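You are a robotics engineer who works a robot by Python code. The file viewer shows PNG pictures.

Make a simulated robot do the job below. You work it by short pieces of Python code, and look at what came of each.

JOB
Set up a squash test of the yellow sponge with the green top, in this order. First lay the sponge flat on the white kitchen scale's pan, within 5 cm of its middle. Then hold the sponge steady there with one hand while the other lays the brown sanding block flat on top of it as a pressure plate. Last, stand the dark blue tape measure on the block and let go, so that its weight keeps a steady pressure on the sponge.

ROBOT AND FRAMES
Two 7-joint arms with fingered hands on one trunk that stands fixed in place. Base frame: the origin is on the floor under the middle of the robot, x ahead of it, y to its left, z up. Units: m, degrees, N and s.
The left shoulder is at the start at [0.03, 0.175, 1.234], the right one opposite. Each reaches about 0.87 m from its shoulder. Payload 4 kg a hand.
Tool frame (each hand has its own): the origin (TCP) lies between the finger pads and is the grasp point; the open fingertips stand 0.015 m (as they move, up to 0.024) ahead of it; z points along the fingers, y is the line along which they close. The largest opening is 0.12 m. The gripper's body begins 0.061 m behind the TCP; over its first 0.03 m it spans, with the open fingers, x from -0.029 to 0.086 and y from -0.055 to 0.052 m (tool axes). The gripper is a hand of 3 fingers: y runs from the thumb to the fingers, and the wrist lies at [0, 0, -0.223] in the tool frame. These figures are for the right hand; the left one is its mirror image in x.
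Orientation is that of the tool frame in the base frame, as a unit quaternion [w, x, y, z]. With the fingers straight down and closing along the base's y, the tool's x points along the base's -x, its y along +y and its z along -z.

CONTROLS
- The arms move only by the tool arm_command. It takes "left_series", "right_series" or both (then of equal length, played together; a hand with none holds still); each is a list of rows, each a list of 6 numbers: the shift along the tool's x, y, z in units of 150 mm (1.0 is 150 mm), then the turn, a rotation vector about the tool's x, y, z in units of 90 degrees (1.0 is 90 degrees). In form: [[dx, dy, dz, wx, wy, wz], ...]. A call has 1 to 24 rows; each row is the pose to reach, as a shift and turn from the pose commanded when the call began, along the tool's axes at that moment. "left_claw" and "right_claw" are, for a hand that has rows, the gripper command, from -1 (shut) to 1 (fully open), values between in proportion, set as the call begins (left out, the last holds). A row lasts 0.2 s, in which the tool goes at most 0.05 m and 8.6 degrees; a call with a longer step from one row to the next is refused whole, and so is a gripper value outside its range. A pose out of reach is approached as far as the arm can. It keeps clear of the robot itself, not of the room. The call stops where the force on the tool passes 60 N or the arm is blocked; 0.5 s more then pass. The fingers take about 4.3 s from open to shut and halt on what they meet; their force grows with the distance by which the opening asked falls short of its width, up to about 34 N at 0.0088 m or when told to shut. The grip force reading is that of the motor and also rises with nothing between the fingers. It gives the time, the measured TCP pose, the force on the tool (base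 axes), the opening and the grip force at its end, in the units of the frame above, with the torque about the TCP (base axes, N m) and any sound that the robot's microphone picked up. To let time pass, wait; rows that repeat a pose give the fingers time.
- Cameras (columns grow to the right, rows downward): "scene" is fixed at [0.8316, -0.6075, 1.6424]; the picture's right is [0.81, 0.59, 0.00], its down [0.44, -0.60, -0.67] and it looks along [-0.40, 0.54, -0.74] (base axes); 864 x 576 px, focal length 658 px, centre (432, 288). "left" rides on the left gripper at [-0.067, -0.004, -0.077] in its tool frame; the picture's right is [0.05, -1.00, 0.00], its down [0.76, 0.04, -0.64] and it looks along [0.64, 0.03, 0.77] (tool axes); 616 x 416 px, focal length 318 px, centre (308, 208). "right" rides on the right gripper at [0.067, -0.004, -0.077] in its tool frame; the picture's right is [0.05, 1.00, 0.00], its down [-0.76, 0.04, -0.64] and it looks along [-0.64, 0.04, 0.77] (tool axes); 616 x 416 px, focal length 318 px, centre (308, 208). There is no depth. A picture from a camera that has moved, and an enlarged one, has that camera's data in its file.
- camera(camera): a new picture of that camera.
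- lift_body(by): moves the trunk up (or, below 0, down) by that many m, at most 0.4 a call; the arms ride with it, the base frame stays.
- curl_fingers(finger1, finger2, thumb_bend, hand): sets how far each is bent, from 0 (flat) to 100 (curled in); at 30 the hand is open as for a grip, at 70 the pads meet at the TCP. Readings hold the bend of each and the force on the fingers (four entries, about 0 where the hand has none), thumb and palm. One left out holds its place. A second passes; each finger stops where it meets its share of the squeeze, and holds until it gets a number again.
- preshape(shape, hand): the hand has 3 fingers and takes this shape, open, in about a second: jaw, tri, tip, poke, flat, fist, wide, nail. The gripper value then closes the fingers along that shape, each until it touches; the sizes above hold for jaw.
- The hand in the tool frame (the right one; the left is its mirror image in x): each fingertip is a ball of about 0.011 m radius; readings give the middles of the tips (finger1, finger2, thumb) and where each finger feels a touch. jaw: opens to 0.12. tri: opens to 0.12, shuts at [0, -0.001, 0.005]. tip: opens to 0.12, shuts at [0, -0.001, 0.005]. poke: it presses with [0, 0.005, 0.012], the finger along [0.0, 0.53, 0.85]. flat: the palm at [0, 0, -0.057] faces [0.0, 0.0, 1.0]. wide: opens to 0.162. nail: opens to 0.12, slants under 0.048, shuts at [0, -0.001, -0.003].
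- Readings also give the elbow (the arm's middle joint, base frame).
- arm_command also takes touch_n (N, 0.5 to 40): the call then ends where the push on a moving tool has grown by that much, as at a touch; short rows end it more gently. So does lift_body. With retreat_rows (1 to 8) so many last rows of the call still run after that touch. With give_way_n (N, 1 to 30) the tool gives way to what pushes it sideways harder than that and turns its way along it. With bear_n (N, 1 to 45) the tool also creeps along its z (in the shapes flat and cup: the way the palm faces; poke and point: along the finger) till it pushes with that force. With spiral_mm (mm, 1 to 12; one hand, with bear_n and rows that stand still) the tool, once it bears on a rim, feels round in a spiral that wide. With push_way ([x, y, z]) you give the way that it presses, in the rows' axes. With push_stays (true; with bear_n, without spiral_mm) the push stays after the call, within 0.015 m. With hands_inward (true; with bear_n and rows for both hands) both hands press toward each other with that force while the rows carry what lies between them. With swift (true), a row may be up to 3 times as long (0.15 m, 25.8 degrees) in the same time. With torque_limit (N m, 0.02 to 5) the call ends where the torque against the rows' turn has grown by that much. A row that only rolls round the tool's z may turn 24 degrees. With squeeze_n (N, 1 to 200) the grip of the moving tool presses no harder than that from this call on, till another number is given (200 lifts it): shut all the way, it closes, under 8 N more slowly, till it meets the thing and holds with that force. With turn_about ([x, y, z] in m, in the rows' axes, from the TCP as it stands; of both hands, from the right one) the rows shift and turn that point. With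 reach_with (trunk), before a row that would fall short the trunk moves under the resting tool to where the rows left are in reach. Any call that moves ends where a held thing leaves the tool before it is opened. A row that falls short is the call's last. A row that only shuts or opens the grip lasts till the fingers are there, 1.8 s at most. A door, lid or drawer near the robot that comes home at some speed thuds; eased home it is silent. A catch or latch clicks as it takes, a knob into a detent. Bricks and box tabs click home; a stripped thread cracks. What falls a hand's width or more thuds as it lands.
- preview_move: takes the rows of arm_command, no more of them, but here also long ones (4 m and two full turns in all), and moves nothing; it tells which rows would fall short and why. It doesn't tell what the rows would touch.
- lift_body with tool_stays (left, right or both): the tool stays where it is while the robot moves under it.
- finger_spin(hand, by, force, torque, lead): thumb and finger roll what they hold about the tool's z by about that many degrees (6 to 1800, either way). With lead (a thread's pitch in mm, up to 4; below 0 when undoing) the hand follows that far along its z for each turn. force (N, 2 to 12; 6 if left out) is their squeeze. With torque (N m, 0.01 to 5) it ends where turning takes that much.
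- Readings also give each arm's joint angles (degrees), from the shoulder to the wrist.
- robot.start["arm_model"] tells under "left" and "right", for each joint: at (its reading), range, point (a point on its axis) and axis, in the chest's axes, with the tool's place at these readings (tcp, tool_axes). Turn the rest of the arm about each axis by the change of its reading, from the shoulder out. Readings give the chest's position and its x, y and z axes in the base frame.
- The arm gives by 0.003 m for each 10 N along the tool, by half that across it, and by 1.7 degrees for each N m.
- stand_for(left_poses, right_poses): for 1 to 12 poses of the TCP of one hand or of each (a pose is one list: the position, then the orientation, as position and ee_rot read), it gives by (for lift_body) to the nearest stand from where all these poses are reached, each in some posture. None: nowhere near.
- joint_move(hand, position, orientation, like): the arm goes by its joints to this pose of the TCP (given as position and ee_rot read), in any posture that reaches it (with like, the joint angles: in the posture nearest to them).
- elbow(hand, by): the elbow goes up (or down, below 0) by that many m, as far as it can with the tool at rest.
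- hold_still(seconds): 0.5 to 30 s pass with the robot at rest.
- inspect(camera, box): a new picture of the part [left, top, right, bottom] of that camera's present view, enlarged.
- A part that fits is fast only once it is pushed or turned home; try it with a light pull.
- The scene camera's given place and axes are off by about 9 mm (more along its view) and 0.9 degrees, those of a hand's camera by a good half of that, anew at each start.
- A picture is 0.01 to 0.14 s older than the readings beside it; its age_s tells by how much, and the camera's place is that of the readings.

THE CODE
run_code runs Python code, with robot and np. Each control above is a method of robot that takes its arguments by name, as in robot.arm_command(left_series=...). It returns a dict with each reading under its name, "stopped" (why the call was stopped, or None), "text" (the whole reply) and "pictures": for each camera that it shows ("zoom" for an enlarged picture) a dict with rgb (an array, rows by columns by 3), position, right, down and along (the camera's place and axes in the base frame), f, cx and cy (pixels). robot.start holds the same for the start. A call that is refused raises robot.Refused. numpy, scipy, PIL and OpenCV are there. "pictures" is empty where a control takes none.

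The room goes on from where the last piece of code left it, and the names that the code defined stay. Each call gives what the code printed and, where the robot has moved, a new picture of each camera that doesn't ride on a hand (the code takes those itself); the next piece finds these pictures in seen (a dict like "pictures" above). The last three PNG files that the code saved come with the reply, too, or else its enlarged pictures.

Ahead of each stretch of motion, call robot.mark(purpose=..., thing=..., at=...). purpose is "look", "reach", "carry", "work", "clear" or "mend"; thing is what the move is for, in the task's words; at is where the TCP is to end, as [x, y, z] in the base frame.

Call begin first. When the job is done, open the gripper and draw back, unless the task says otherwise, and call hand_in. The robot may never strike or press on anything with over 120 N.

Request:
begin()

```text
The code runs in /workdir/runs/start0.
clock: 0.0
left_position: [0.4423, 0.0604, 1.1301]
left_ee_rot: [-0.001, 0.001, 1.0, 0.0]
left_wrist_force: [0.0, 0.1, -0.3]
left_torque: [-0.01, 0.03, -0.02]
left_opening: 0.1198
left_gripper_force: 0.0
left_shape: jaw
left_bend: [30.0, 30.0, 30.0]
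left_finger forces: [0.0, 0.0, 0.0, 0.1, 0.0, 0.0]
left_fingertips: [[-0.0146, 0.0716, 0.0051], [0.0147, 0.0711, 0.0052], [0.0001, -0.0719, 0.0019]]
left_joint angles: [-26.0, 30.7, -8.0, 105.5, -18.9, 52.3, 121.6]
left_elbow: [0.2123, 0.1875, 1.5108]
right_position: [0.3902, -0.312, 1.1087]
right_ee_rot: [0.0, 0.001, 1.0, 0.0]
right_wrist_force: [0.4, -0.5, -0.9]
right_torque: [-0.01, -0.01, -0.02]
right_opening: 0.12
right_gripper_force: 0.0
right_shape: jaw
right_bend: [30.0, 30.0, 30.0]
right_finger forces: [0.1, 0.1, 0.0, 0.0, 0.0, 0.1]
right_fingertips: [[0.0155, 0.0703, 0.0049], [-0.0152, 0.0698, 0.0054], [-0.0002, -0.0721, 0.0026]]
right_joint angles: [12.8, 14.4, -2.2, 116.8, -26.3, 46.6, -87.1]
right_elbow: [0.1461, -0.3068, 1.5164]
trunk travel left (down, up): [-0.295, 0.245]
chest position: [-0.0002, -0.0003, 1.2326]
chest axes: [[1.0, 0.0, -0.0003], [0.0, 1.0, 0.0], [0.0003, 0.0, 1.0]]
at 0 s; pictures: scene
```

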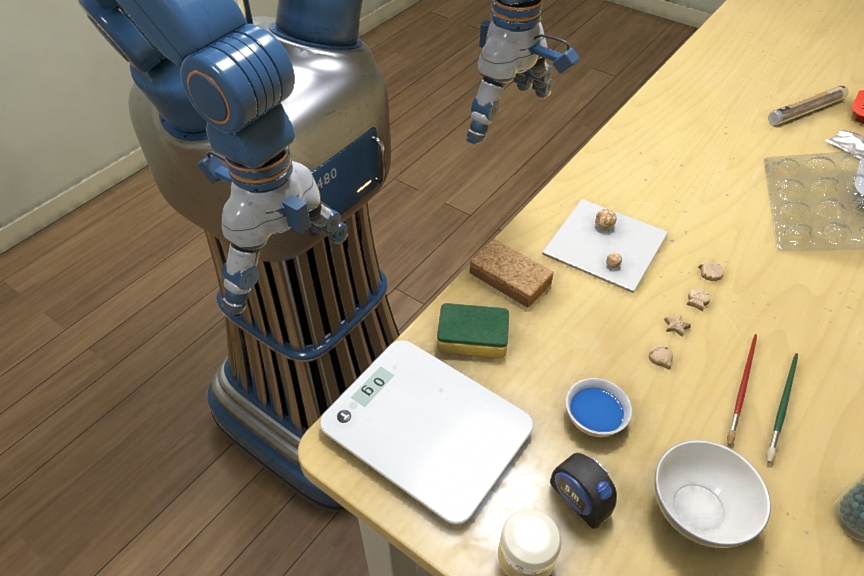

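```python
from PIL import Image
import json
print({k:v for k,v in robot.start.items() if k not in('pictures','text')})
P={}
for c in ['scene','left','right']:
    r=robot.camera(camera=c)
    p=r['pictures'][c]; P[c]=p
    print(c,{k:v for k,v in p.items() if k!='rgb'})
    Image.fromarray(p['rgb']).save(f'{c}0.png')
```

```text
{'stopped': None, 'clock': 0.0, 'left_position': [0.4423, 0.0604, 1.1301], 'left_ee_rot': [-0.001, 0.001, 1.0, 0.0], 'left_wrist_force': [0.0, 0.1, -0.3], 'left_torque': [-0.01, 0.03, -0.02], 'left_opening': 0.1198, 'left_gripper_force': 0.0, 'left_shape': 'jaw', 'left_bend': [30.0, 30.0, 30.0], 'left_finger forces': [0.0, 0.0, 0.0, 0.1, 0.0, 0.0], 'left_fingertips': [[-0.0146, 0.0716, 0.0051], [0.0147, 0.0711, 0.0052], [0.0001, -0.0719, 0.0019]], 'left_joint angles': [-26.0, 30.7, -8.0, 105.5, -18.9, 52.3, 121.6], 'left_elbow': [0.2123, 0.1875, 1.5108], 'right_position': [0.3902, -0.312, 1.1087], 'right_ee_rot': [0.0, 0.001, 1.0, 0.0], 'right_wrist_force': [0.4, -0.5, -0.9], 'right_torque': [-0.01, -0.01, -0.02], 'right_opening': 0.12, 'right_gripper_force': 0.0, 'right_shape': 'jaw', 'right_bend': [30.0, 30.0, 30.0], 'right_finger forces': [0.1, 0.1, 0.0, 0.0, 0.0, 0.1], 'right_fingertips': [[0.0155, 0.0703, 0.0049], [-0.0152, 0.0698, 0.0054], [-0.0002, -0.0721, 0.0026]], 'right_joint angles': [12.8, 14.4, -2.2, 116.8, -26.3, 46.6, -87.1], 'right_elbow': [0.1461, -0.3068, 1.5164], 'trunk travel left (down, up)': [-0.295, 0.245], 'chest position': [-0.0002, -0.0003, 1.2326], 'chest axes': [[1.0, 0.0, -0.0003], [0.0, 1.0, 0.0], [0.0003, 0.0, 1.0]], 'arm_model': {'left': {'at': [-26.02, 30.66, -8.01, 105.52, -18.91, 52.29, 121.6], 'range': [[-129.0, 129.0], [-84.0, 118.0], [-147.0, 147.0], [2.0, 147.0], [-164.0, 164.0], [-115.0, 115.0], [-172.0,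 172.0]], 'point': [[0.0296, 0.1202, -0.1501], [0.0296, 0.175, 0.0002], [0.0753, 0.1835, 0.0886], [0.2117, 0.1886, 0.2807], [0.3018, 0.1469, 0.2476], [0.4427, 0.0603, 0.1199], [0.4427, 0.0603, 0.0499]], 'axis': [[-0.0003, 0.3429, 0.9394], [0.4389, 0.8441, -0.308], [-0.4579, -0.0848, -0.885], [0.3269, 0.9096, -0.2563], [-0.6741, 0.4145, 0.6113], [0.5239, 0.8518, 0.0001], [-0.0004, 0.0001, 1.0]], 'slides': [False, False, False, False, False, False, False], 'tcp': [0.4427, 0.0603, -0.1027], 'tool_axes': [[-1.0, 0.0, -0.0004], [0.0, 1.0, -0.0001], [0.0004, -0.0001, -1.0]]}, 'right': {'at': [12.83, 14.36, -2.22, 116.82, -26.29, 46.59, -87.09], 'range': [[-129.0, 129.0], [-84.0, 118.0], [-147.0, 147.0], [2.0, 147.0], [-164.0, 164.0], [-115.0, 115.0], [-172.0, 172.0]], 'point': [[0.0296, -0.1201, -0.1501], [0.0296, -0.175, 0.0002], [0.0537, -0.2133, 0.0892], [0.1436, -0.3082, 0.2853], [0.2379, -0.3194, 0.2413], [0.3895, -0.3116, 0.0978], [0.3896, -0.3116, 0.0278]], 'axis': [[0.0003, 0.3429, -0.9394], [0.2219, 0.9159, 0.3344], [0.2415, -0.3839, 0.8913], [0.2583, 0.9107, 0.3223], [0.7258, 0.0373, -0.6869], [-0.0509, 0.9987, 0.0004], [0.0004, 0.0004, -1.0]], 'slides': [False, False, False, False, False, False, False], 'tcp': [0.3896, -0.3115, -0.1248], 'tool_axes': [[-1.0, -0.0001, -0.0004], [-0.0001, 1.0, 0.0004], [0.0004, 0.0004, -1.0]]}}}
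scene {'position': array([ 0.8316, -0.6075,  1.6424]), 'right': array([0.8064, 0.5913, 0.    ]), 'down': array([ 0.4396, -0.5996, -0.6688]), 'along': array([-0.3955,  0.5393, -0.7435]), 'f': 657.8, 'cx': 432.0, 'cy': 288.0, 'age_s': 0.099}
left {'position': array([0.5094, 0.0565, 1.2067]), 'right': array([-5.350e-02, -9.985e-01, -5.000e-04]), 'down': array([-0.764 ,  0.0406,  0.6439]), 'along': array([-0.643 ,  0.0348, -0.7651]), 'f': 318.4, 'cx': 308.0, 'cy': 208.0, 'age_s': 0.042}
right {'position': array([ 0.3235, -0.3144,  1.1871]), 'right': array([-5.340e-02,  9.985e-01, -5.000e-04]), 'down': array([0.764 , 0.0412, 0.6439]), 'along': array([ 0.643 ,  0.0339, -0.7651]), 'f': 318.4, 'cx': 308.0, 'cy': 208.0, 'age_s': 0.052}
at 0 s; pictures: scene0.png, left0.png, right0.png
```

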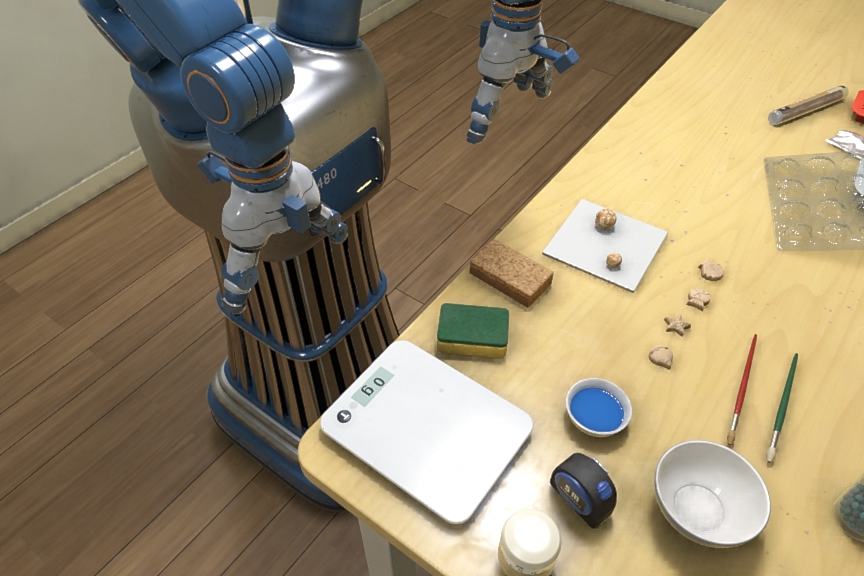

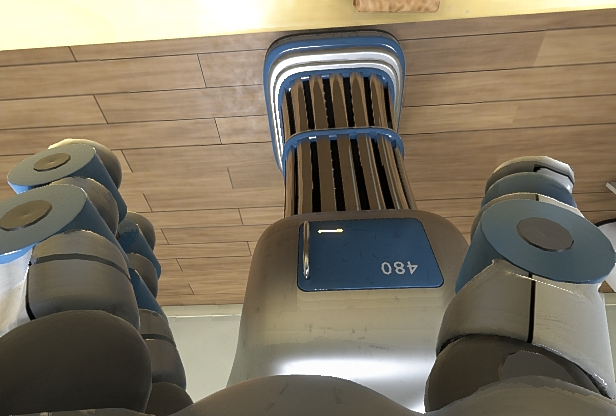

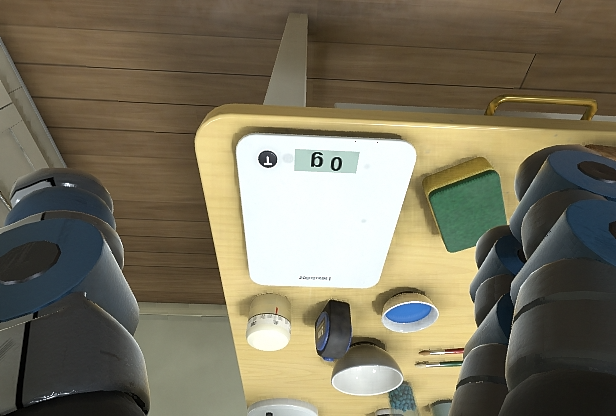

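```python
def zoom(cam,box,name):
    r=robot.inspect(camera=cam,box=box); p=r['pictures']['zoom']
    Image.fromarray(p['rgb']).save(name+'.png'); P[name]=p
    print(name,p['rgb'].shape,{k:v for k,v in p.items() if k!='rgb'})
    return p
zoom('scene',[420,220,600,370],'z1')
zoom('scene',[480,420,660,570],'z2')
zoom('scene',[290,320,560,540],'z3')
```

```text
z1 (576, 864, 3) {'position': array([ 0.8316, -0.6075,  1.6424]), 'right': array([0.8064, 0.5913, 0.    ]), 'down': array([ 0.4396, -0.5996, -0.6688]), 'along': array([-0.3955,  0.5393, -0.7435]), 'f': 2526.1, 'cx': 132.5, 'cy': 261.1, 'age_s': 0.099}
z2 (576, 864, 3) {'position': array([ 0.8316, -0.6075,  1.6424]), 'right': array([0.8064, 0.5913, 0.    ]), 'down': array([ 0.4396, -0.5996, -0.6688]), 'along': array([-0.3955,  0.5393, -0.7435]), 'f': 2526.1, 'cx': -97.9, 'cy': -506.9, 'age_s': 0.099}
z3 (576, 864, 3) {'position': array([ 0.8316, -0.6075,  1.6424]), 'right': array([0.8064, 0.5913, 0.    ]), 'down': array([ 0.4396, -0.5996, -0.6688]), 'along': array([-0.3955,  0.5393, -0.7435]), 'f': 1722.3, 'cx': 450.3, 'cy': -83.8, 'age_s': 0.099}
at 0 s; pictures: z1.png, z2.png, z3.png
```

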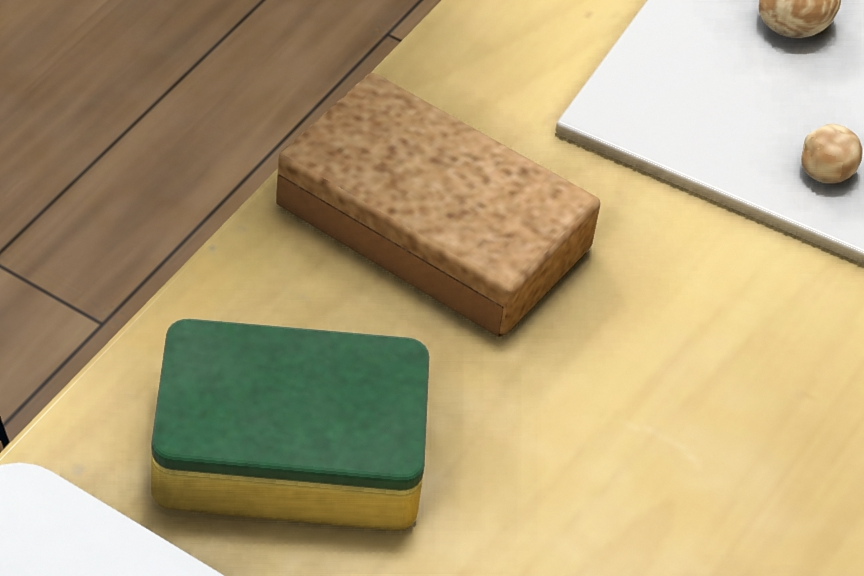

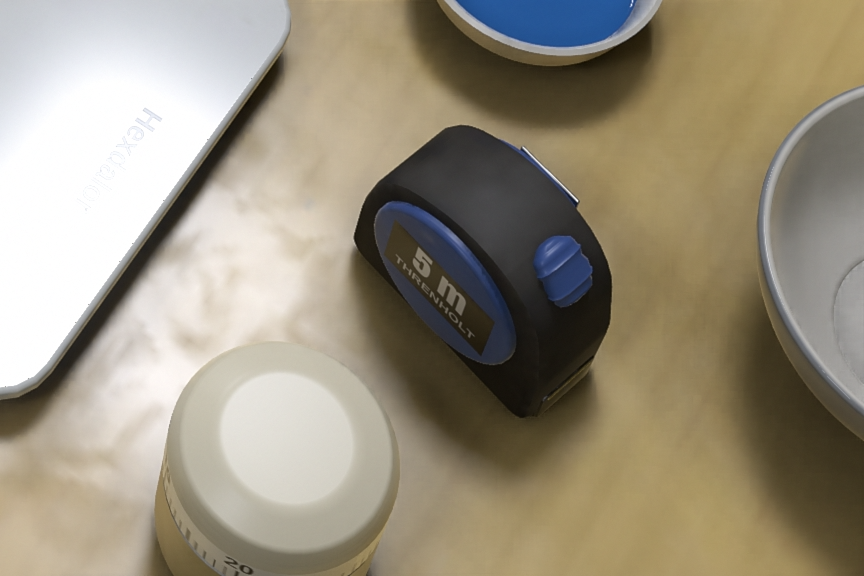

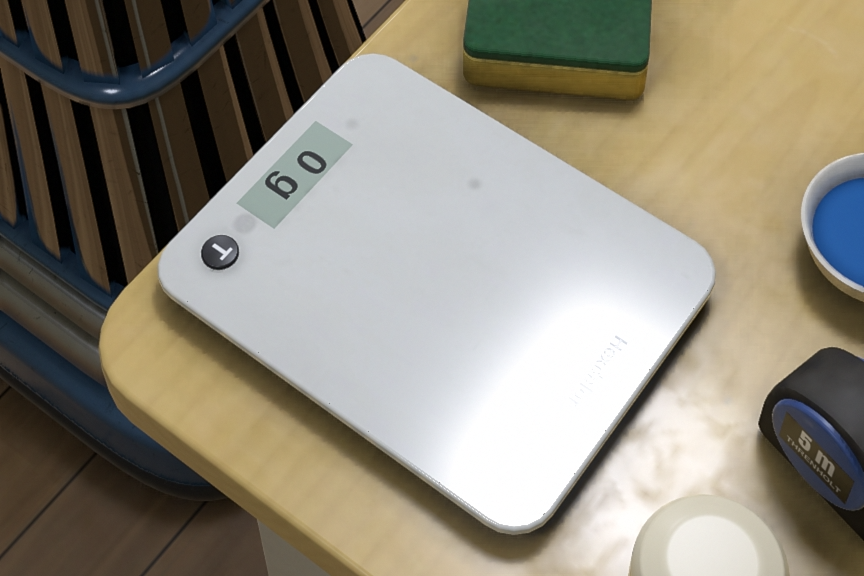

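```python
zoom('right',[400,130,560,270],'r1')
zoom('right',[270,270,410,380],'r2')
zoom('right',[190,100,450,310],'r3')
```

```text
r1 (416, 616, 3) {'position': array([ 0.3235, -0.3144,  1.1871]), 'right': array([-5.340e-02,  9.985e-01, -5.000e-04]), 'down': array([0.764 , 0.0412, 0.6439]), 'along': array([ 0.643 ,  0.0339, -0.7651]), 'f': 946.1, 'cx': -203.1, 'cy': 231.8, 'age_s': 0.052}
r2 (416, 616, 3) {'position': array([ 0.3235, -0.3144,  1.1871]), 'right': array([-5.340e-02,  9.985e-01, -5.000e-04]), 'down': array([0.764 , 0.0412, 0.6439]), 'along': array([ 0.643 ,  0.0339, -0.7651]), 'f': 1204.1, 'cx': 187.0, 'cy': -234.5, 'age_s': 0.052}
r3 (416, 616, 3) {'position': array([ 0.3235, -0.3144,  1.1871]), 'right': array([-5.340e-02,  9.985e-01, -5.000e-04]), 'down': array([0.764 , 0.0412, 0.6439]), 'along': array([ 0.643 ,  0.0339, -0.7651]), 'f': 630.7, 'cx': 284.2, 'cy': 213.9, 'age_s': 0.052}
at 0 s; pictures: r1.png, r2.png, r3.png
```

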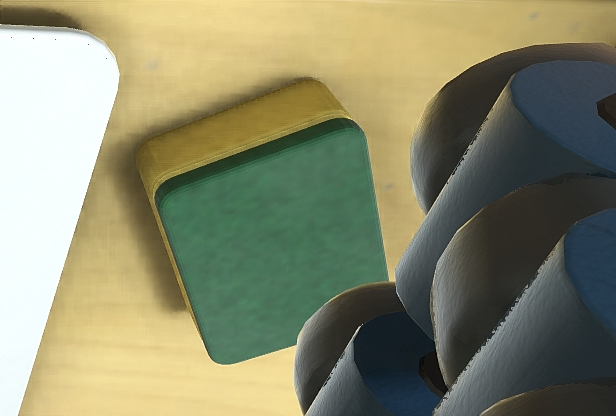

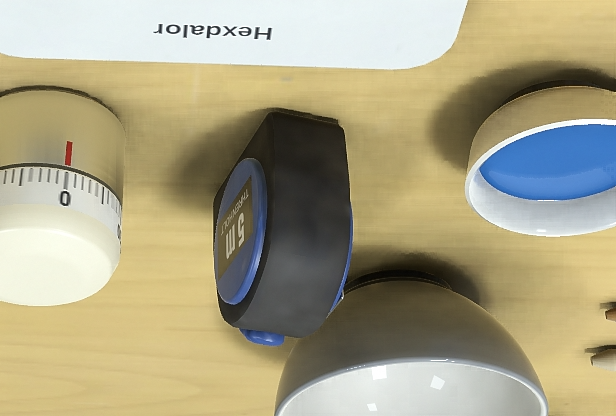

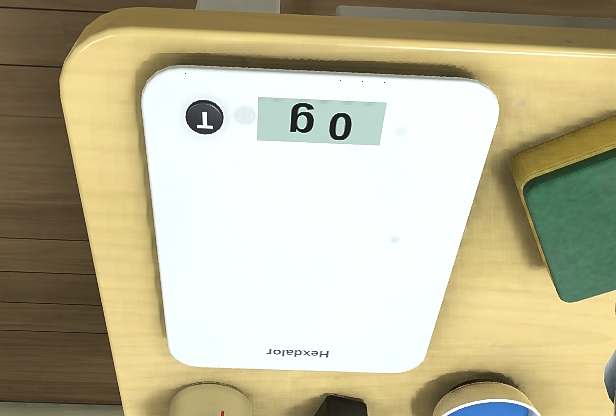

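```python
def ray(p,uv):
    if isinstance(p,str): p=P[p]
    d=np.array(p['along'])+np.array(p['right'])*(uv[0]-p['cx'])/p['f']+np.array(p['down'])*(uv[1]-p['cy'])/p['f']
    return np.array(p['position']),d/np.linalg.norm(d)
def tri(*obs):
    A=np.zeros((3,3));b=np.zeros(3);rs=[ray(*o) for o in obs]
    for o,d in rs:
        M=np.eye(3)-np.outer(d,d);A+=M;b+=M@o
    x=np.linalg.solve(A,b)
    return x.round(4),[round(float(np.linalg.norm(np.cross(x-o,d))),4) for o,d in rs]
def onz(p,uv,z):
    o,d=ray(p,uv); return (o+d*(z-o[2])/d[2]).round(4)
def proj(p,X):
    if isinstance(p,str): p=P[p]
    v=np.array(X)-p['position']; w=v@p['along']
    return np.array([p['cx']+p['f']*(v@p['right'])/w,p['cy']+p['f']*(v@p['down'])/w])
pairs={'T':(('z3',(220,251)),('r3',(204,117))),
'disp1':(('z3',(316,121)),('r3',(387,102))),
'disp2':(('z3',(353,145)),('r3',(380,145))),
'disp3':(('z3',(274,228)),('r3',(257,140))),
'disp4':(('z3',(237,204)),('r3',(258,97))),
'spot':(('z3',(475,184)),('r3',(394,239))),
'spot2':(('z3',(352,124)),('r3',(401,132))),
'spA':(('z1',(157,456)),('r1',(163,196))),
'spB':(('z1',(174,324)),('r1',(360,129))),
'spC':(('z1',(417,475)),('r1',(215,361))),
'tablespot':(('z1',(213,247)),('r1',(388,187))),
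'btn':(('z2',(563,265)),('r2',(264,338))),
'H':(('z2',(150,118)),('r2',(264,33))),
}
for k,v in pairs.items(): print(k,tri(*v))
```

```text
T (array([ 0.4872, -0.3358,  0.9292]), [0.0094, 0.0094])
disp1 (array([ 0.4765, -0.2491,  0.9243]), [0.0089, 0.0089])
disp2 (array([ 0.5009, -0.2491,  0.9244]), [0.0085, 0.0085])
disp3 (array([ 0.4998, -0.3105,  0.9275]), [0.0091, 0.0091])
disp4 (array([ 0.4761, -0.3106,  0.927 ]), [0.0092, 0.0092])
spot (array([ 0.564 , -0.2316,  0.9243]), [0.0083, 0.0083])
spot2 (array([ 0.4927, -0.2397,  0.9244]), [0.0087, 0.0087])
spA (array([ 0.5174, -0.1716,  0.9336]), [0.0074, 0.0074])
spB (array([ 0.4867, -0.1163,  0.9323]), [0.0063, 0.0063])
spC (array([ 0.5969, -0.1265,  0.9356]), [0.0077, 0.0077])
tablespot (array([ 0.4933, -0.1079,  0.9597]), [0.0148, 0.0148])
btn (array([ 0.7957, -0.254 ,  0.974 ]), [0.0059, 0.0059])
H (array([ 0.6674, -0.2624,  0.9269]), [0.0076, 0.0076])
at 0 s; pictures: none, as the robot has not moved
```

```python
from scipy.spatial.transform import Rotation as Rot
from PIL import ImageDraw
def Rq(q): return Rot.from_quat([q[1],q[2],q[3],q[0]]).as_matrix()
def qR(R):
    q=Rot.from_matrix(R).as_quat(); return [float(q[3]),float(q[0]),float(q[1]),float(q[2])]
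S=robot.start
def tips(S,h): return np.array(S[h+'_position'])+np.array(S[h+'_fingertips'])@Rq(S[h+'_ee_rot']).T
def mark(name,pts,r=None,out=None):
    p=P[name]; im=Image.fromarray(p['rgb']).convert('RGB'); d=ImageDraw.Draw(im)
    for X in pts:
        u=proj(p,X); rr=3 if r is None else r*p['f']/((np.array(X)-p['position'])@p['along'])
        d.ellipse([u[0]-rr,u[1]-rr,u[0]+rr,u[1]+rr],outline=(255,0,0)); d.point(list(u),fill=(255,0,0))
    im.save(out or name+'.png')
zoom('scene',[200,180,380,330],'h1'); mark('h1',tips(S,'right'),0.011)
zoom('scene',[440,30,600,160],'h2'); mark('h2',tips(S,'left'),0.011)
mark('right',tips(S,'right'),0.011,'rr.png')
print(tips(S,'right'),tips(S,'left'))
```

```text
h1 (576, 864, 3) {'position': array([ 0.8316, -0.6075,  1.6424]), 'right': array([0.8064, 0.5913, 0.    ]), 'down': array([ 0.4396, -0.5996, -0.6688]), 'along': array([-0.3955,  0.5393, -0.7435]), 'f': 2526.1, 'cx': 977.3, 'cy': 414.7, 'age_s': 0.099}
h2 (576, 864, 3) {'position': array([ 0.8316, -0.6075,  1.6424]), 'right': array([0.8064, 0.5913, 0.    ]), 'down': array([ 0.4396, -0.5996, -0.6688]), 'along': array([-0.3955,  0.5393, -0.7435]), 'f': 2914.7, 'cx': 42.1, 'cy': 1143.1, 'age_s': 0.099}
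[[ 0.37484063 -0.24166914  1.1038    ]
 [ 0.40553957 -0.24223054  1.1033    ]
 [ 0.3902558  -0.38410026  1.1061    ]] [[ 0.45703294  0.13197067  1.12497067]
 [ 0.42773186  0.13152927  1.12492927]
 [ 0.4420524  -0.01149965  1.12820035]]
at 0 s; pictures: h1.png, h2.png, rr.png
```

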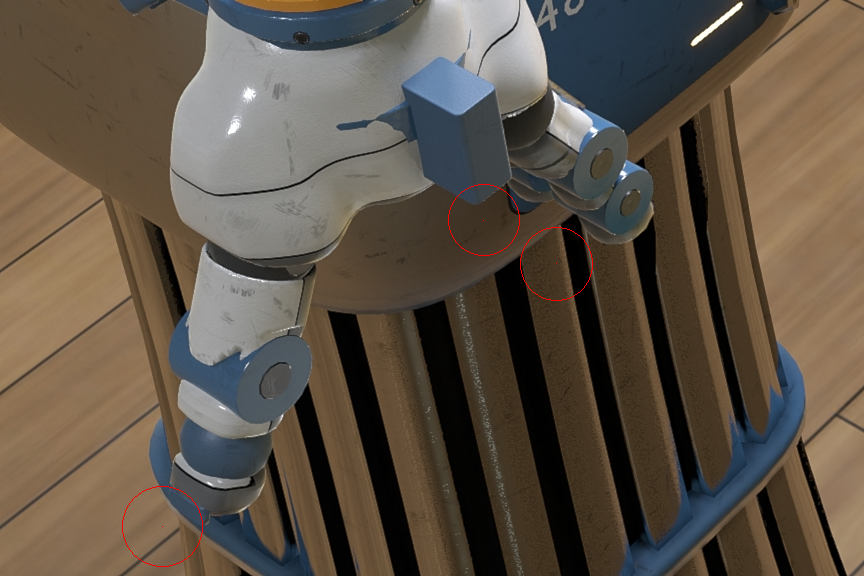

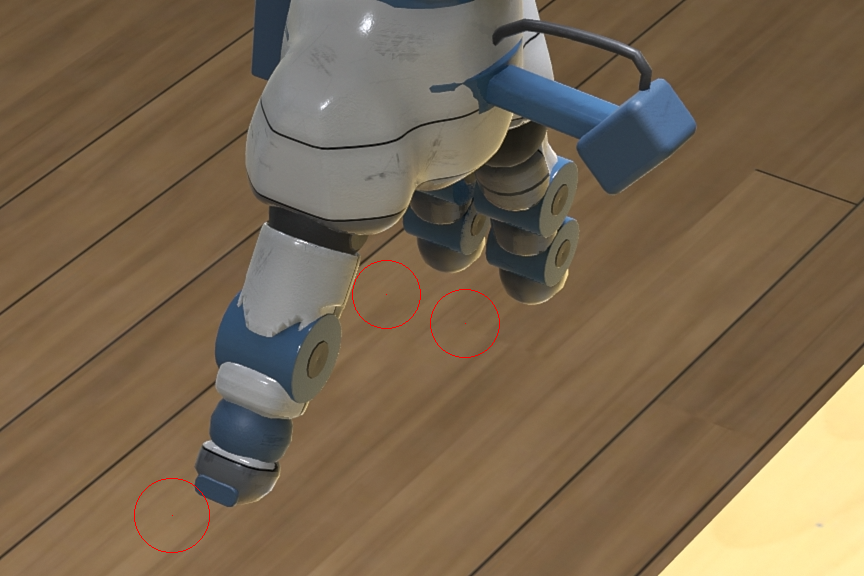

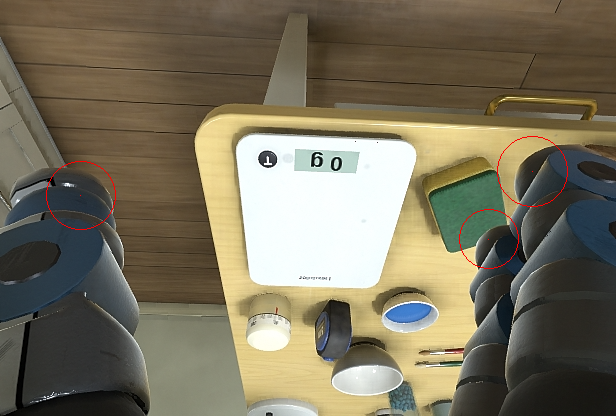

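```python
from scipy.optimize import least_squares
def corr(p,c):
    if isinstance(p,str): p=P[p]
    B=np.array([p['right'],p['down'],p['along']]).T
    U,_,V=np.linalg.svd(B);B=U@V
    B2=B@Rot.from_rotvec(c[3:6]).as_matrix()
    q=dict(p); q['position']=np.array(p['position'])+B@c[:3]; q['right'],q['down'],q['along']=B2.T
    return q
camof={'scene':0,'z1':0,'z2':0,'z3':0,'h1':0,'h2':0,'right':1,'r1':1,'r2':1,'r3':1,'left':2}
tR=tips(S,'right');tL=tips(S,'left')
known=[('h1',tR[2],(224,476),8),('h1',tR[1],(616,209),6),('h2',tL[2],(242,467),8),('h2',tL[0],(534,270),5),('h2',tL[1],(451,238),5),
 ('right',tR[0],(550,181),8),('right',tR[1],(504,254),8),('right',tR[2],(76,203),12)]
prs={k:v for k,v in pairs.items() if k not in('tablespot',)}
flat=['disp1','disp2','disp3','disp4','spot','spot2','H']
def solve():
    keys=list(prs)
    X0=np.concatenate([np.zeros(18)]+[tri(*prs[k])[0] for k in keys])
    def res(x):
        C=x[:18].reshape(3,6);r=[]
        r+=list(C[0]/np.array([.006,.006,.01,.01,.01,.01]))
        for i in(1,2): r+=list(C[i]/np.array([.0035,.0035,.005,.006,.006,.006]))
        for n,X,uv,s in known: r+=list((proj(corr(n,C[camof[n]]),X)-uv)/s)
        Xs=dict(zip(keys,x[18:].reshape(-1,3)))
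        for k in keys:
            for n,uv in prs[k]:
                s=1.5 if k not in('btn','spA','spB','spC') else 5
                r+=list((proj(corr(n,C[camof[n]]),Xs[k])-uv)/s)
        zs=np.array([Xs[k][2] for k in flat]); r+=list((zs-zs.mean())/0.0003)
        return np.array(r)
    s=least_squares(res,X0,x_scale=0.01)
    cov=np.linalg.inv(s.jac.T@s.jac)
    print('cost',s.cost,'sd',np.sqrt(np.diag(cov))[18:21])
    return s.x[:18].reshape(3,6),dict(zip(keys,s.x[18:].reshape(-1,3))),s
C,Xs,s=solve()
print(C.round(4)); 
for k in Xs: print(k,Xs[k].round(4))
print(s.fun.round(1))
```

```text
cost 8.23897508314018 sd [0.0015086  0.00154526 0.00262239]
[[-0.0071  0.0064  0.0024 -0.0096 -0.0135 -0.0029]
 [-0.002  -0.0031  0.0061  0.0041 -0.0042 -0.0019]
 [ 0.     -0.      0.      0.     -0.      0.    ]]
T [ 0.4835 -0.3472  0.9215]
disp1 [ 0.4715 -0.2619  0.92  ]
disp2 [ 0.4956 -0.2618  0.92  ]
disp3 [ 0.4956 -0.3218  0.9201]
disp4 [ 0.4721 -0.3221  0.92  ]
spot [ 0.5576 -0.2443  0.9199]
spot2 [ 0.4874 -0.2525  0.92  ]
spA [ 0.5106 -0.1866  0.9309]
spB [ 0.4801 -0.1343  0.9321]
spC [ 0.5884 -0.1418  0.9319]
btn [ 0.788  -0.2639  0.9661]
H [ 0.6607 -0.2733  0.9201]
[-1.2  1.1  0.2 -1.  -1.4 -0.3 -0.6 -0.9  1.2  0.7 -0.7 -0.3  0.  -0.
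  0.   0.  -0.   0.  -0.2  0.1 -0.3  1.3 -0.4 -0.6 -0.3  0.   0.4  0.7
  0.7  0.   0.2 -0.3 -0.1  0.2 -0.3  0.2  0.3  0.2 -0.  -0.3 -0.2  0.1
  0.2 -0.5 -0.4  0.1  0.1  0.4  0.2 -0.3  0.  -0.  -0.   0.  -0.3 -0.2
 -0.   0.5  0.1 -0.2 -0.2 -0.1  0.2 -0.3 -0.3 -0.1  0.4 -0.7 -0.6 -0.3
 -0.2  0.3  0.4  0.2  0.1 -0.1 -0.2 -0.1  0.1  0.2  0.2 -0.3 -0.1 -0.1
  0.2 -0.  -0.2 -0.   0.2]
at 0 s; pictures: none, as the robot has not moved
```

```python
def cp(n): return corr(n,C[camof[n]])
def oz(n,uv,z): return onz(cp(n),uv,z)
def vert(n,top,bot,z):
    # given that bot is at z, find the height of top vertically above
    B=oz(n,bot,z);o,d=ray(cp(n),top)
    t=((B[:2]-o[:2])@d[:2])/(d[:2]@d[:2]); return B,(o+t*d).round(4)
print('sponge vert',vert('z1',(419,473),(412,527),0.90))
print('block vert',vert('z1',(504,296),(501,336),0.90),vert('z1',(278,160),(277,203),0.90),vert('z1',(600,202),(592,247),0.90))
print('sponge top',[oz('z1',u,0.931) for u in [(170,317),(431,339),(422,483),(149,457)]])
print('sponge top r',[oz('r1',u,0.931) for u in [(155,190),(364,119),(214,368)]])
print('block top',[oz('z1',u,0.927) for u in [(373,71),(602,199),(504,298),(276,158)]])
print('scale',[oz('z3',u,0.92) for u in [(367,43),(727,264),(522,548),(147,277)]])
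print('scale r',[oz('r3',u,0.92) for u in [(139,63),(505,80),(420,374),(169,366)]])
print('tape base',[oz('z2',u,0.90) for u in [(354,243),(522,418),(592,368)]])
print('tape base r',[oz('r2',u,0.90) for u in [(271,108),(339,119)]])
print('table spot',tri((cp('z1'),(213,247)),(cp('r1'),(153,65))))
print('blue bowl',oz('scene',(599,407),0.925),'timer',oz('scene',(531,534),0.96),'bowl',oz('scene',(712,492),0.96))
print('left cam block',[oz('left',u,0.927) for u in [(355,11),(439,10)]])
print('edge',[oz('left',u,0.9) for u in [(0,49),(616,1)]],[oz('scene',u,0.9) for u in [(400,335),(720,3)]])
```

```text
sponge vert (array([ 0.5884, -0.1399,  0.9   ]), array([ 0.5884, -0.1399,  0.932 ]))
block vert (array([ 0.5677, -0.0456,  0.9   ]), array([ 0.5666, -0.0461,  0.923 ])) (array([ 0.4605, -0.0396,  0.9   ]), array([ 0.4601, -0.0398,  0.9246])) (array([0.5726, 0.0142, 0.9   ]), array([0.5723, 0.0141, 0.9258]))
sponge top [array([ 0.4769, -0.1336,  0.931 ]), array([ 0.559 , -0.0858,  0.931 ]), array([ 0.5912, -0.1422,  0.931 ]), array([ 0.5088, -0.1893,  0.931 ])]
sponge top r [array([ 0.5085, -0.1895,  0.931 ]), array([ 0.4775, -0.1328,  0.931 ]), array([ 0.5929, -0.141 ,  0.931 ])]
block top [array([0.4639, 0.0214, 0.927 ]), array([0.5726, 0.0148, 0.927 ]), array([ 0.5686, -0.0501,  0.927 ]), array([ 0.4601, -0.0413,  0.927 ])]
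scale [array([ 0.4616, -0.2085,  0.92  ]), array([ 0.6791, -0.2093,  0.92  ]), array([ 0.6797, -0.3766,  0.92  ]), array([ 0.4647, -0.3772,  0.92  ])]
scale r [array([ 0.4578, -0.3759,  0.92  ]), array([ 0.4572, -0.2099,  0.92  ]), array([ 0.6789, -0.2065,  0.92  ]), array([ 0.6801, -0.3768,  0.92  ])]
tape base [array([ 0.7293, -0.2616,  0.9   ]), array([ 0.7962, -0.2794,  0.9   ]), array([ 0.8058, -0.2536,  0.9   ])]
tape base r [array([ 0.7342, -0.2629,  0.9   ]), array([ 0.7401, -0.2349,  0.9   ])]
table spot (array([ 0.4777, -0.1613,  0.9445]), [0.0457, 0.0457])
blue bowl [ 0.7311 -0.15    0.925 ] timer [ 0.7498 -0.3498  0.96  ] bowl [ 0.8818 -0.1951  0.96  ]
left cam block [array([0.4666, 0.0234, 0.927 ]), array([ 0.4638, -0.0398,  0.927 ])]
edge [array([0.4502, 0.3334, 0.9   ]), array([ 0.4581, -0.1915,  0.9   ])] [array([ 0.4496, -0.1954,  0.9   ]), array([0.4411, 1.0414, 0.9   ])]
at 0 s; pictures: none, as the robot has not moved
```

```python
zoom('scene',[150,90,390,320],'h3'); camof['h3']=0
zoom('scene',[430,0,610,150],'h4'); camof['h4']=0
```

```text
h3 (576, 864, 3) {'position': array([ 0.8316, -0.6075,  1.6424]), 'right': array([0.8064, 0.5913, 0.    ]), 'down': array([ 0.4396, -0.5996, -0.6688]), 'along': array([-0.3955,  0.5393, -0.7435]), 'f': 1647.5, 'cx': 837.7, 'cy': 495.9, 'age_s': 0.099}
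h4 (576, 864, 3) {'position': array([ 0.8316, -0.6075,  1.6424]), 'right': array([0.8064, 0.5913, 0.    ]), 'down': array([ 0.4396, -0.5996, -0.6688]), 'along': array([-0.3955,  0.5393, -0.7435]), 'f': 2526.1, 'cx': 94.1, 'cy': 1105.9, 'age_s': 0.099}
at 0 s; pictures: h3.png, h4.png
```

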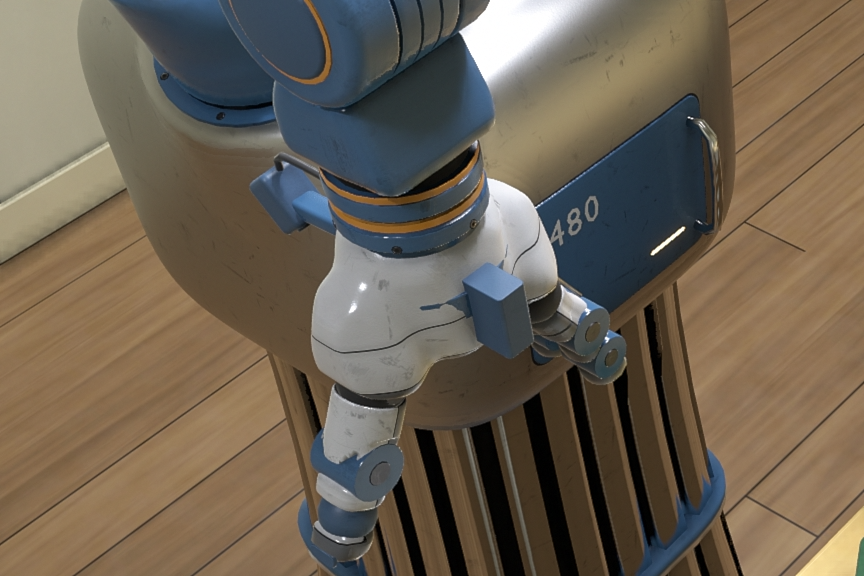

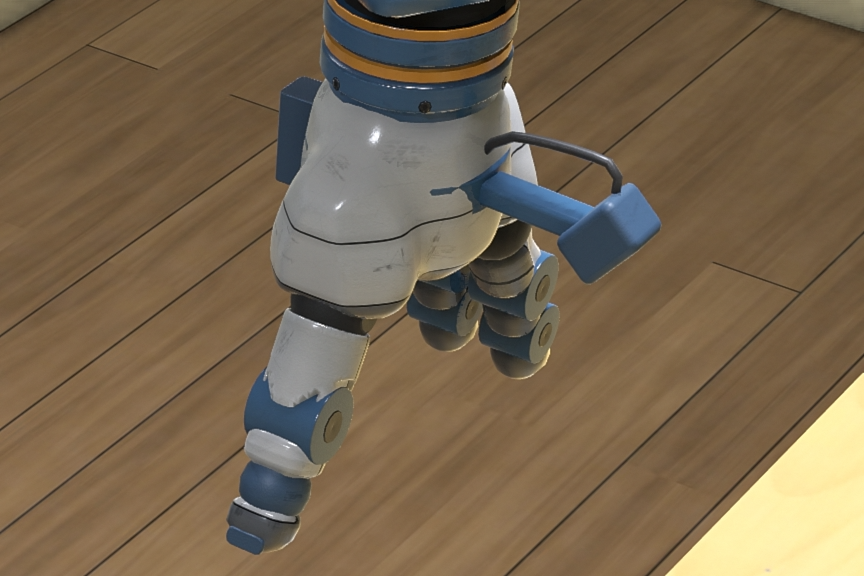

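```python
def ony(n,uv,y):
    o,d=ray(cp(n),uv); return o+d*(y-o[1])/d[1]
pR=np.array(S['right_position']);pL=np.array(S['left_position'])
for nm,uv,dy in [('top far -y',(402,82),-.009),('top out -y',(459,118),-.009),('top out +y',(496,90),.009),('bot out -y',(475,205),-.009),('bot in -y',(422,173),-.009),('stalk',(385,120),0)]:
    print(nm,(ony('h1',uv,pR[1]+dy)-pR).round(3))
for nm,uv,dy in [('a',(558,238),-.017),('b',(590,284),-.017),('c',(662,225),.01),('d',(633,181),.01)]:
    print(nm,(ony('h4',uv,pL[1]+dy)-pL).round(3))
AM=S['arm_model']
def fk(h,q,chest=np.array([0,0,1.2326])):
    m=AM[h];R=np.eye(3);t=np.zeros(3);pts=[]
    for i in range(7):
        a=np.array(m['axis'][i]);a/=np.linalg.norm(a);p=np.array(m['point'][i])
        pts.append(R@p+t+chest)
        Ri=Rot.from_rotvec(a*np.radians(q[i]-m['at'][i])).as_matrix()
        t=R@(p-Ri@p)+t;R=R@Ri
    return R@np.array(m['tcp'])+t+chest,R@np.array(m['tool_axes']).T,pts
def ik(h,p,R,q0,chest=np.array([0,0,1.2326])):
    rg=np.array(AM[h]['range']);q0=np.clip(q0,rg[:,0]+3.1,rg[:,1]-3.1)
    def res(q):
        P_,R_,_=fk(h,q,chest); return np.r_[(P_-p)*1000,Rot.from_matrix(R.T@R_).as_rotvec()*200,(q-q0)*0.01]
    s=least_squares(res,q0,bounds=(rg[:,0]+3,rg[:,1]-3)); return s.x,np.linalg.norm(s.fun[:6])
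R0=np.diag([-1.,1,-1])
def ori(yaw,tilt): # fingers lean toward heading yaw by tilt
    return Rot.from_euler('z',yaw,degrees=True).as_matrix()@Rot.from_euler('y',-tilt,degrees=True).as_matrix()@R0
print(ori(0,40).round(2))
qr=np.array(AM['right']['at']);ql=np.array(AM['left']['at'])
for nm,p,y,t in [('sp',(0.534,-0.138,0.92),30,0),('put',(0.575,-0.29,0.94),-60,0),('mid',(0.55,-0.15,1.0),-120,0),('bl',(0.53,-0.014,0.92),-184,15),('lay',(0.583,-0.303,0.97),-240,15),('tape',(0.768,-0.2575,0.945),-195,-40),('tp',(0.575,-0.29,1.02),-240,-40)]:
    qr,e=ik('right',np.array(p),ori(y,t),qr);print(nm,qr.round(0),round(e,2),fk('right',qr)[2][3].round(2))
for y in(-30,-45,-60,-75):
    ql,e=ik('left',np.array([0.56,-0.265,0.94]),ori(y,58),ql);print(y,ql.round(0),round(e,2),fk('left',ql)[2][3].round(2))
```

```text
top far -y [ 0.035 -0.009  0.114]
top out -y [ 0.054 -0.009  0.112]
top out +y [0.048 0.009 0.105]
bot out -y [ 0.053 -0.009  0.082]
bot in -y [ 0.034 -0.009  0.083]
stalk [0.011 0.    0.082]
a [ 0.067 -0.017  0.097]
b [ 0.08  -0.017  0.086]
c [0.088 0.01  0.097]
d [0.076 0.01  0.107]
[[-0.77  0.    0.64]
 [ 0.    1.    0.  ]
 [-0.64  0.   -0.77]]
sp [  0.  59.   1.  87. -35.  39. -91.] 0.0 [ 0.33 -0.22  1.36]
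put [  6.  59. -14.  71. -11.  46. -35.] 0.0 [ 0.33 -0.26  1.35]
mid [-22.  56. -31.  85.   7.  45.  28.] 0.0 [ 0.31 -0.14  1.42]
bl [-29.  81. -36.  61.  24.  65.  97.] 0.0 [ 0.33 -0.05  1.31]
lay [  1.  71. -44.  50.  34.  75. 119.] 0.0 [ 0.35 -0.23  1.3 ]
tape [ -7.  81. -39.  48.  21.  15.  93.] 0.0 [ 0.36 -0.17  1.26]
tp [-43.  79. -72.  98.  36.  20. 131.] 0.0 [ 0.29 -0.    1.35]
-30 [-58.  90. -31.  81.  13. -26. 105.] 0.01 [ 0.22 -0.09  1.3 ]
-45 [-47.  85. -24.  82. -16. -32. 109.] 0.0 [ 0.27 -0.05  1.31]
-60 [-39.  84. -21.  77. -46. -35. 120.] 0.0 [ 0.3  -0.01  1.3 ]
-75 [-36.  88. -27.  67. -70. -45. 137.] 0.0 [ 0.31 -0.01  1.28]
at 0 s; pictures: none, as the robot has not moved
```

```python
from scipy.spatial.transform import Slerp
last=dict(robot.start)
def pose(h): return np.array(last[h+'_position']),Rq(last[h+'_ee_rot'])
def torows(h,poses,base=None):
    p0,Ra=base or pose(h)
    return [list(map(float,np.r_[Ra.T@(np.array(p)-p0)/0.15,np.degrees(Rot.from_matrix(Ra.T@R).as_rotvec())/90])) for p,R in poses]
phi=-60; u=np.array([np.cos(np.radians(phi)),np.sin(np.radians(phi)),0]); c=np.array([0.577,-0.29,0])
Lw=(np.array([0.43,0.17,1.08]),ori(-60,58)); Lh=(c-0.038*u+[0,0,0.953],ori(phi,58))
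Rs=[((0.534,-0.138,1.0),ori(30,0)),((0.534,-0.138,0.927),ori(30,0)),(c+[0,0,0.95],ori(phi,0)),((0.55,-0.15,1.03),ori(-120,0)),((0.539,-0.015,0.927),ori(-184,7)),(c+0.023*u+[0,0,1.05],ori(phi-180,7)),(c+0.023*u+[0,0,1.05],ori(phi-180,7)),(c+0.023*u+[0,0,0.978],ori(phi-180,7))]
Ls=[Lw]*6+[Lh]*2
r=robot.preview_move(left_series=torows('left',Ls),right_series=torows('right',Rs));print(r['text'])
Rs2=Rs+[(c+0.023*u+[0,0,1.06],ori(phi-180,7)),((0.74,-0.25,1.03),ori(-195,-38)),((0.768,-0.2575,0.945),ori(-195,-38)),(c+[0,0,1.02],ori(-240,-38))]
r=robot.preview_move(left_series=torows('left',Ls+[Lh]+[Lw]*3),right_series=torows('right',Rs2));print(r['text'])
```

```text
left hand would fall short: row 7, 8 (row 7: the arm would meet the other arm; short by 0.022 m and 0.0 degrees; another posture of the arm reaches the last pose; with reach_with the robot looks for a place from which the rows are in reach)
right hand would fall short: row 5, 6, 7, 8 (row 5: joint 7 at its end (1 is at the shoulder); short by 0.025 m and 42.0 degrees; another posture of the arm reaches the last pose; with reach_with the robot looks for a place from which the rows are in reach)
left fingertips at the last pose, as now bent (base frame): [[0.627, -0.232, 0.964], [0.619, -0.218, 0.938], [0.499, -0.295, 0.952]]
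right fingertips at the last pose, as now bent (base frame): [[0.535, -0.356, 0.971], [0.52, -0.331, 0.975], [0.65, -0.272, 0.975]]
left hand would fall short: row 7, 8, 9 (row 7: the arm would meet the other arm; short by 0.022 m and 0.0 degrees; another posture of the arm reaches the last pose; with reach_with the robot looks for a place from which the rows are in reach)
right hand would fall short: row 5, 6, 7, 8, 9, 10, 11, 12 (row 5: joint 7 at its end (1 is at the shoulder); short by 0.025 m and 42.0 degrees; another posture of the arm reaches the last pose; with reach_with the robot looks for a place from which the rows are in reach)
left fingertips at the last pose, as now bent (base frame): [[0.498, 0.195, 1.091], [0.49, 0.209, 1.065], [0.37, 0.132, 1.079]]
right fingertips at the last pose, as now bent (base frame): [[0.524, -0.337, 1.025], [0.512, -0.317, 1.007], [0.64, -0.255, 1.017]]
at 0 s; pictures: scene
```

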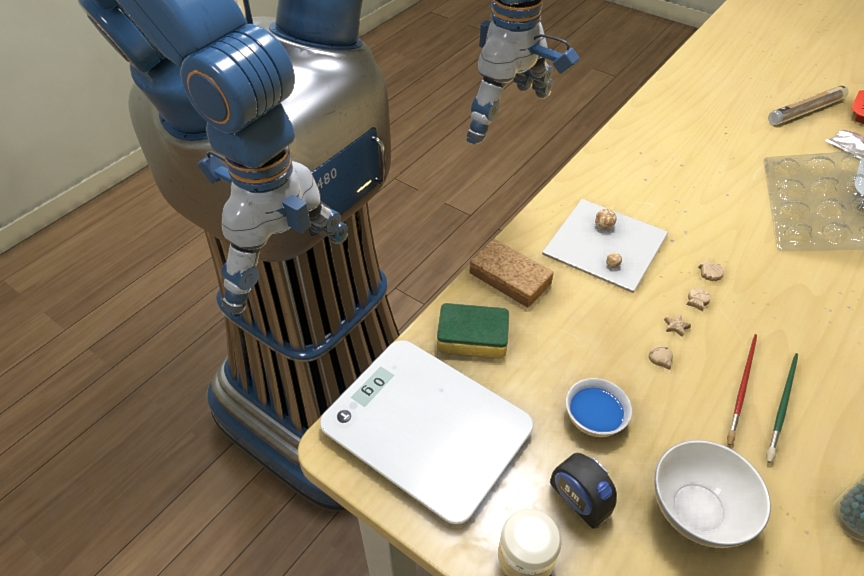

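```python
def torows(h,poses,base=None):
    p0,Ra=base or pose(h); out=[];prev=np.zeros(3)
    for p,R in poses:
        w=Rot.from_matrix(Ra.T@R).as_rotvec();n=np.linalg.norm(w)
        if n>1e-6:
            w2=w*(n-2*np.pi)/n
            if np.linalg.norm(w2-prev)<np.linalg.norm(w-prev): w=w2
        prev=w
        out.append(list(map(float,np.r_[Ra.T@(np.array(p)-p0)/0.15,np.degrees(w)/90])))
    return out
def test(phi,tl=58,tr=7,sr=0.023,sl=-0.038,full=False):
    u=np.array([np.cos(np.radians(phi)),np.sin(np.radians(phi)),0])
    Lh=(c+sl*u+[0,0,0.953],ori(phi,tl))
    Rs=[((0.534,-0.138,1.0),ori(30,0)),((0.534,-0.138,0.927),ori(30,0)),(c+[0,0,0.95],ori(phi,0)),((0.55,-0.15,1.03),ori(-120,0)),((0.539,-0.015,0.927),ori(-184,tr)),(c+sr*u+[0,0,1.05],ori(phi-180,tr)),(c+sr*u+[0,0,1.05],ori(phi-180,tr)),(c+sr*u+[0,0,0.978],ori(phi-180,tr))]
    Ls=[Lw]*6+[Lh]*2
    if full:
        Rs+=[(c+sr*u+[0,0,1.06],ori(phi-180,tr)),((0.74,-0.25,1.03),ori(-195,-38)),((0.768,-0.2575,0.945),ori(-195,-38)),(c+[0,0,1.02],ori(phi-180,-38))];Ls+=[Lh]+[Lw]*3
    r=robot.preview_move(left_series=torows('left',Ls),right_series=torows('right',Rs));print(phi,tl,tr,'\n'.join(r['text'].split('\n')[:2]))
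for ph in(-45,-60,-75,-90): test(ph)
test(-60,full=True);test(-75,full=True)
```

```text
-45 58 7 every row is in reach
left fingertips at the last pose, as now bent (base frame): [[0.611, -0.221, 0.964], [0.599, -0.21, 0.938], [0.503, -0.316, 0.952]]
-60 58 7 every row is in reach
left fingertips at the last pose, as now bent (base frame): [[0.627, -0.232, 0.964], [0.619, -0.218, 0.938], [0.499, -0.295, 0.952]]
-75 58 7 every row is in reach
left fingertips at the last pose, as now bent (base frame): [[0.641, -0.246, 0.964], [0.637, -0.231, 0.938], [0.5, -0.274, 0.952]]
-90 58 7 every row is in reach
left fingertips at the last pose, as now bent (base frame): [[0.65, -0.264, 0.964], [0.65, -0.248, 0.938], [0.507, -0.255, 0.952]]
-60 58 7 every row is in reach
left fingertips at the last pose, as now bent (base frame): [[0.498, 0.195, 1.091], [0.49, 0.209, 1.065], [0.37, 0.132, 1.079]]
-75 58 7 every row is in reach
left fingertips at the last pose, as now bent (base frame): [[0.498, 0.195, 1.091], [0.49, 0.209, 1.065], [0.37, 0.132, 1.079]]
at 0 s; pictures: scene
```

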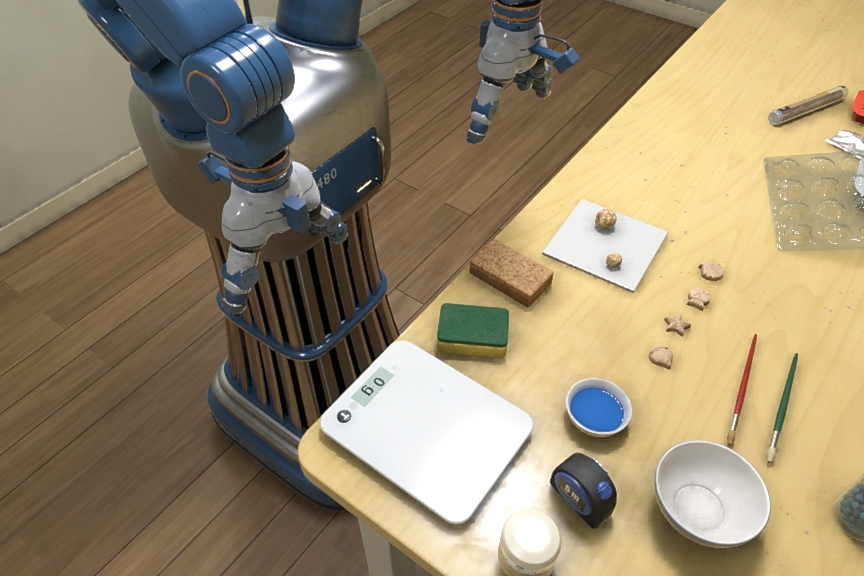

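```python
from scipy.interpolate import PchipInterpolator
def path(h,wps,n=None,vmax=0.035,wmax=7.8):
    p0,Ra=pose(h); ps=np.array([p0]+[np.array(w[0],float) for w in wps]); Rr=Rot.from_matrix([Ra]+[w[1] for w in wps])
    seg=[max(np.linalg.norm(ps[i+1]-ps[i])/vmax,np.degrees((Rr[i].inv()*Rr[i+1]).magnitude())/wmax,1e-3) for i in range(len(wps))]
    T=np.r_[0,np.cumsum(seg)]; f=PchipInterpolator(T,ps); sl=Slerp(T,Rr)
    if n is None: n=int(np.ceil(T[-1]+1.2))
    w=np.ones(n)
    if n>=3: w[0]=0.5;w[-1]=0.4
    ts=np.clip(np.cumsum(w)/w.sum()*T[-1],0,T[-1])
    return [(f(t),sl(t).as_matrix()) for t in ts]
def show(r,hs=('left','right')):
    print('t',r.get('clock'),'stopped:',r['stopped'])
    for h in hs:
        print(h,{k[len(h)+1:]:v for k,v in r.items() if k.startswith(h+'_')})
def upd(r,hs):
    last.update({k:v for k,v in r.items() if k not in('pictures',)}); show(r,hs); return r
def go(left=None,right=None,n=None,vmax=0.035,**kw):
    W={h:w for h,w in(('left',left),('right',right)) if w}
    if n is None: n=max(len(path(h,w,vmax=vmax)) for h,w in W.items())
    a={h+'_series':torows(h,path(h,w,n,vmax)) for h,w in W.items()}
    pv=robot.preview_move(**a)['text']
    if 'every row is in reach' not in pv: print(pv); raise RuntimeError('preview')
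    return upd(robot.arm_command(**a,**kw),list(W))
def snap(cam,name):
    p=robot.camera(camera=cam)['pictures'][cam];P[name]=p;camof[name]={'scene':0,'right':1,'left':2}[cam]
    Image.fromarray(p['rgb']).save(name+'.png');return p
def zoom(cam,box,name):
    p=robot.inspect(camera=cam,box=box)['pictures']['zoom'];P[name]=p;camof[name]={'scene':0,'right':1,'left':2}[cam]
    Image.fromarray(p['rgb']).save(name+'.png');return p
def rect(cen,yaw,L,W,z):
    a=np.array([np.cos(np.radians(yaw)),np.sin(np.radians(yaw))]);b=np.array([-a[1],a[0]])
    return [np.r_[np.array(cen[:2])+i*L/2*a+j*W/2*b,z] for i,j in((-1,-1),(1,-1),(1,1),(-1,1))]
def over(name,polys,k=1):
    p=cp(name);im=Image.fromarray(p['rgb']).convert('RGB');im=im.resize((im.width*k,im.height*k),Image.BICUBIC);d=ImageDraw.Draw(im)
    for pl in polys:
        q=[tuple(proj(p,X)*k) for X in pl]; d.line(q+q[:1],fill=(255,0,0))
    im.save(name+'.png')
claw=lambda w: w/0.06-1
robot.mark(purpose='reach',thing='yellow sponge with the green top',at=[0.534,-0.138,0.927])
r=go(right=[((0.534,-0.138,0.99),ori(30,0))],right_claw=claw(0.088))
snap('right','a1');over('a1',[rect((0.534,-0.1377),30,0.095,0.065,0.931)])
zoom('scene',[390,180,600,380],'a2')
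```

```text
t 2.4 stopped: None
right {'position': [0.5331, -0.1388, 0.9919], 'ee_rot': [-0.003, -0.26, 0.966, 0.001], 'wrist_force': [0.5, 0.1, 0.0], 'torque': [-0.01, -0.01, 0.01], 'opening': 0.0871, 'gripper_force': 0.0, 'shape': 'jaw', 'bend': [41.0, 41.0, 41.0], 'finger forces': [0.0, 0.0, 0.0, 0.1, 0.0, 0.0], 'fingertips': [[0.0145, 0.054, 0.0047], [-0.0156, 0.054, 0.0058], [0.0, -0.0568, 0.0034]], 'joint angles': [0.6, 50.9, 5.6, 89.5, -34.3, 46.8, -91.6], 'elbow': [0.3105, -0.239, 1.4041]}
at 2 s; pictures: scene, a1.png, a2.png
```

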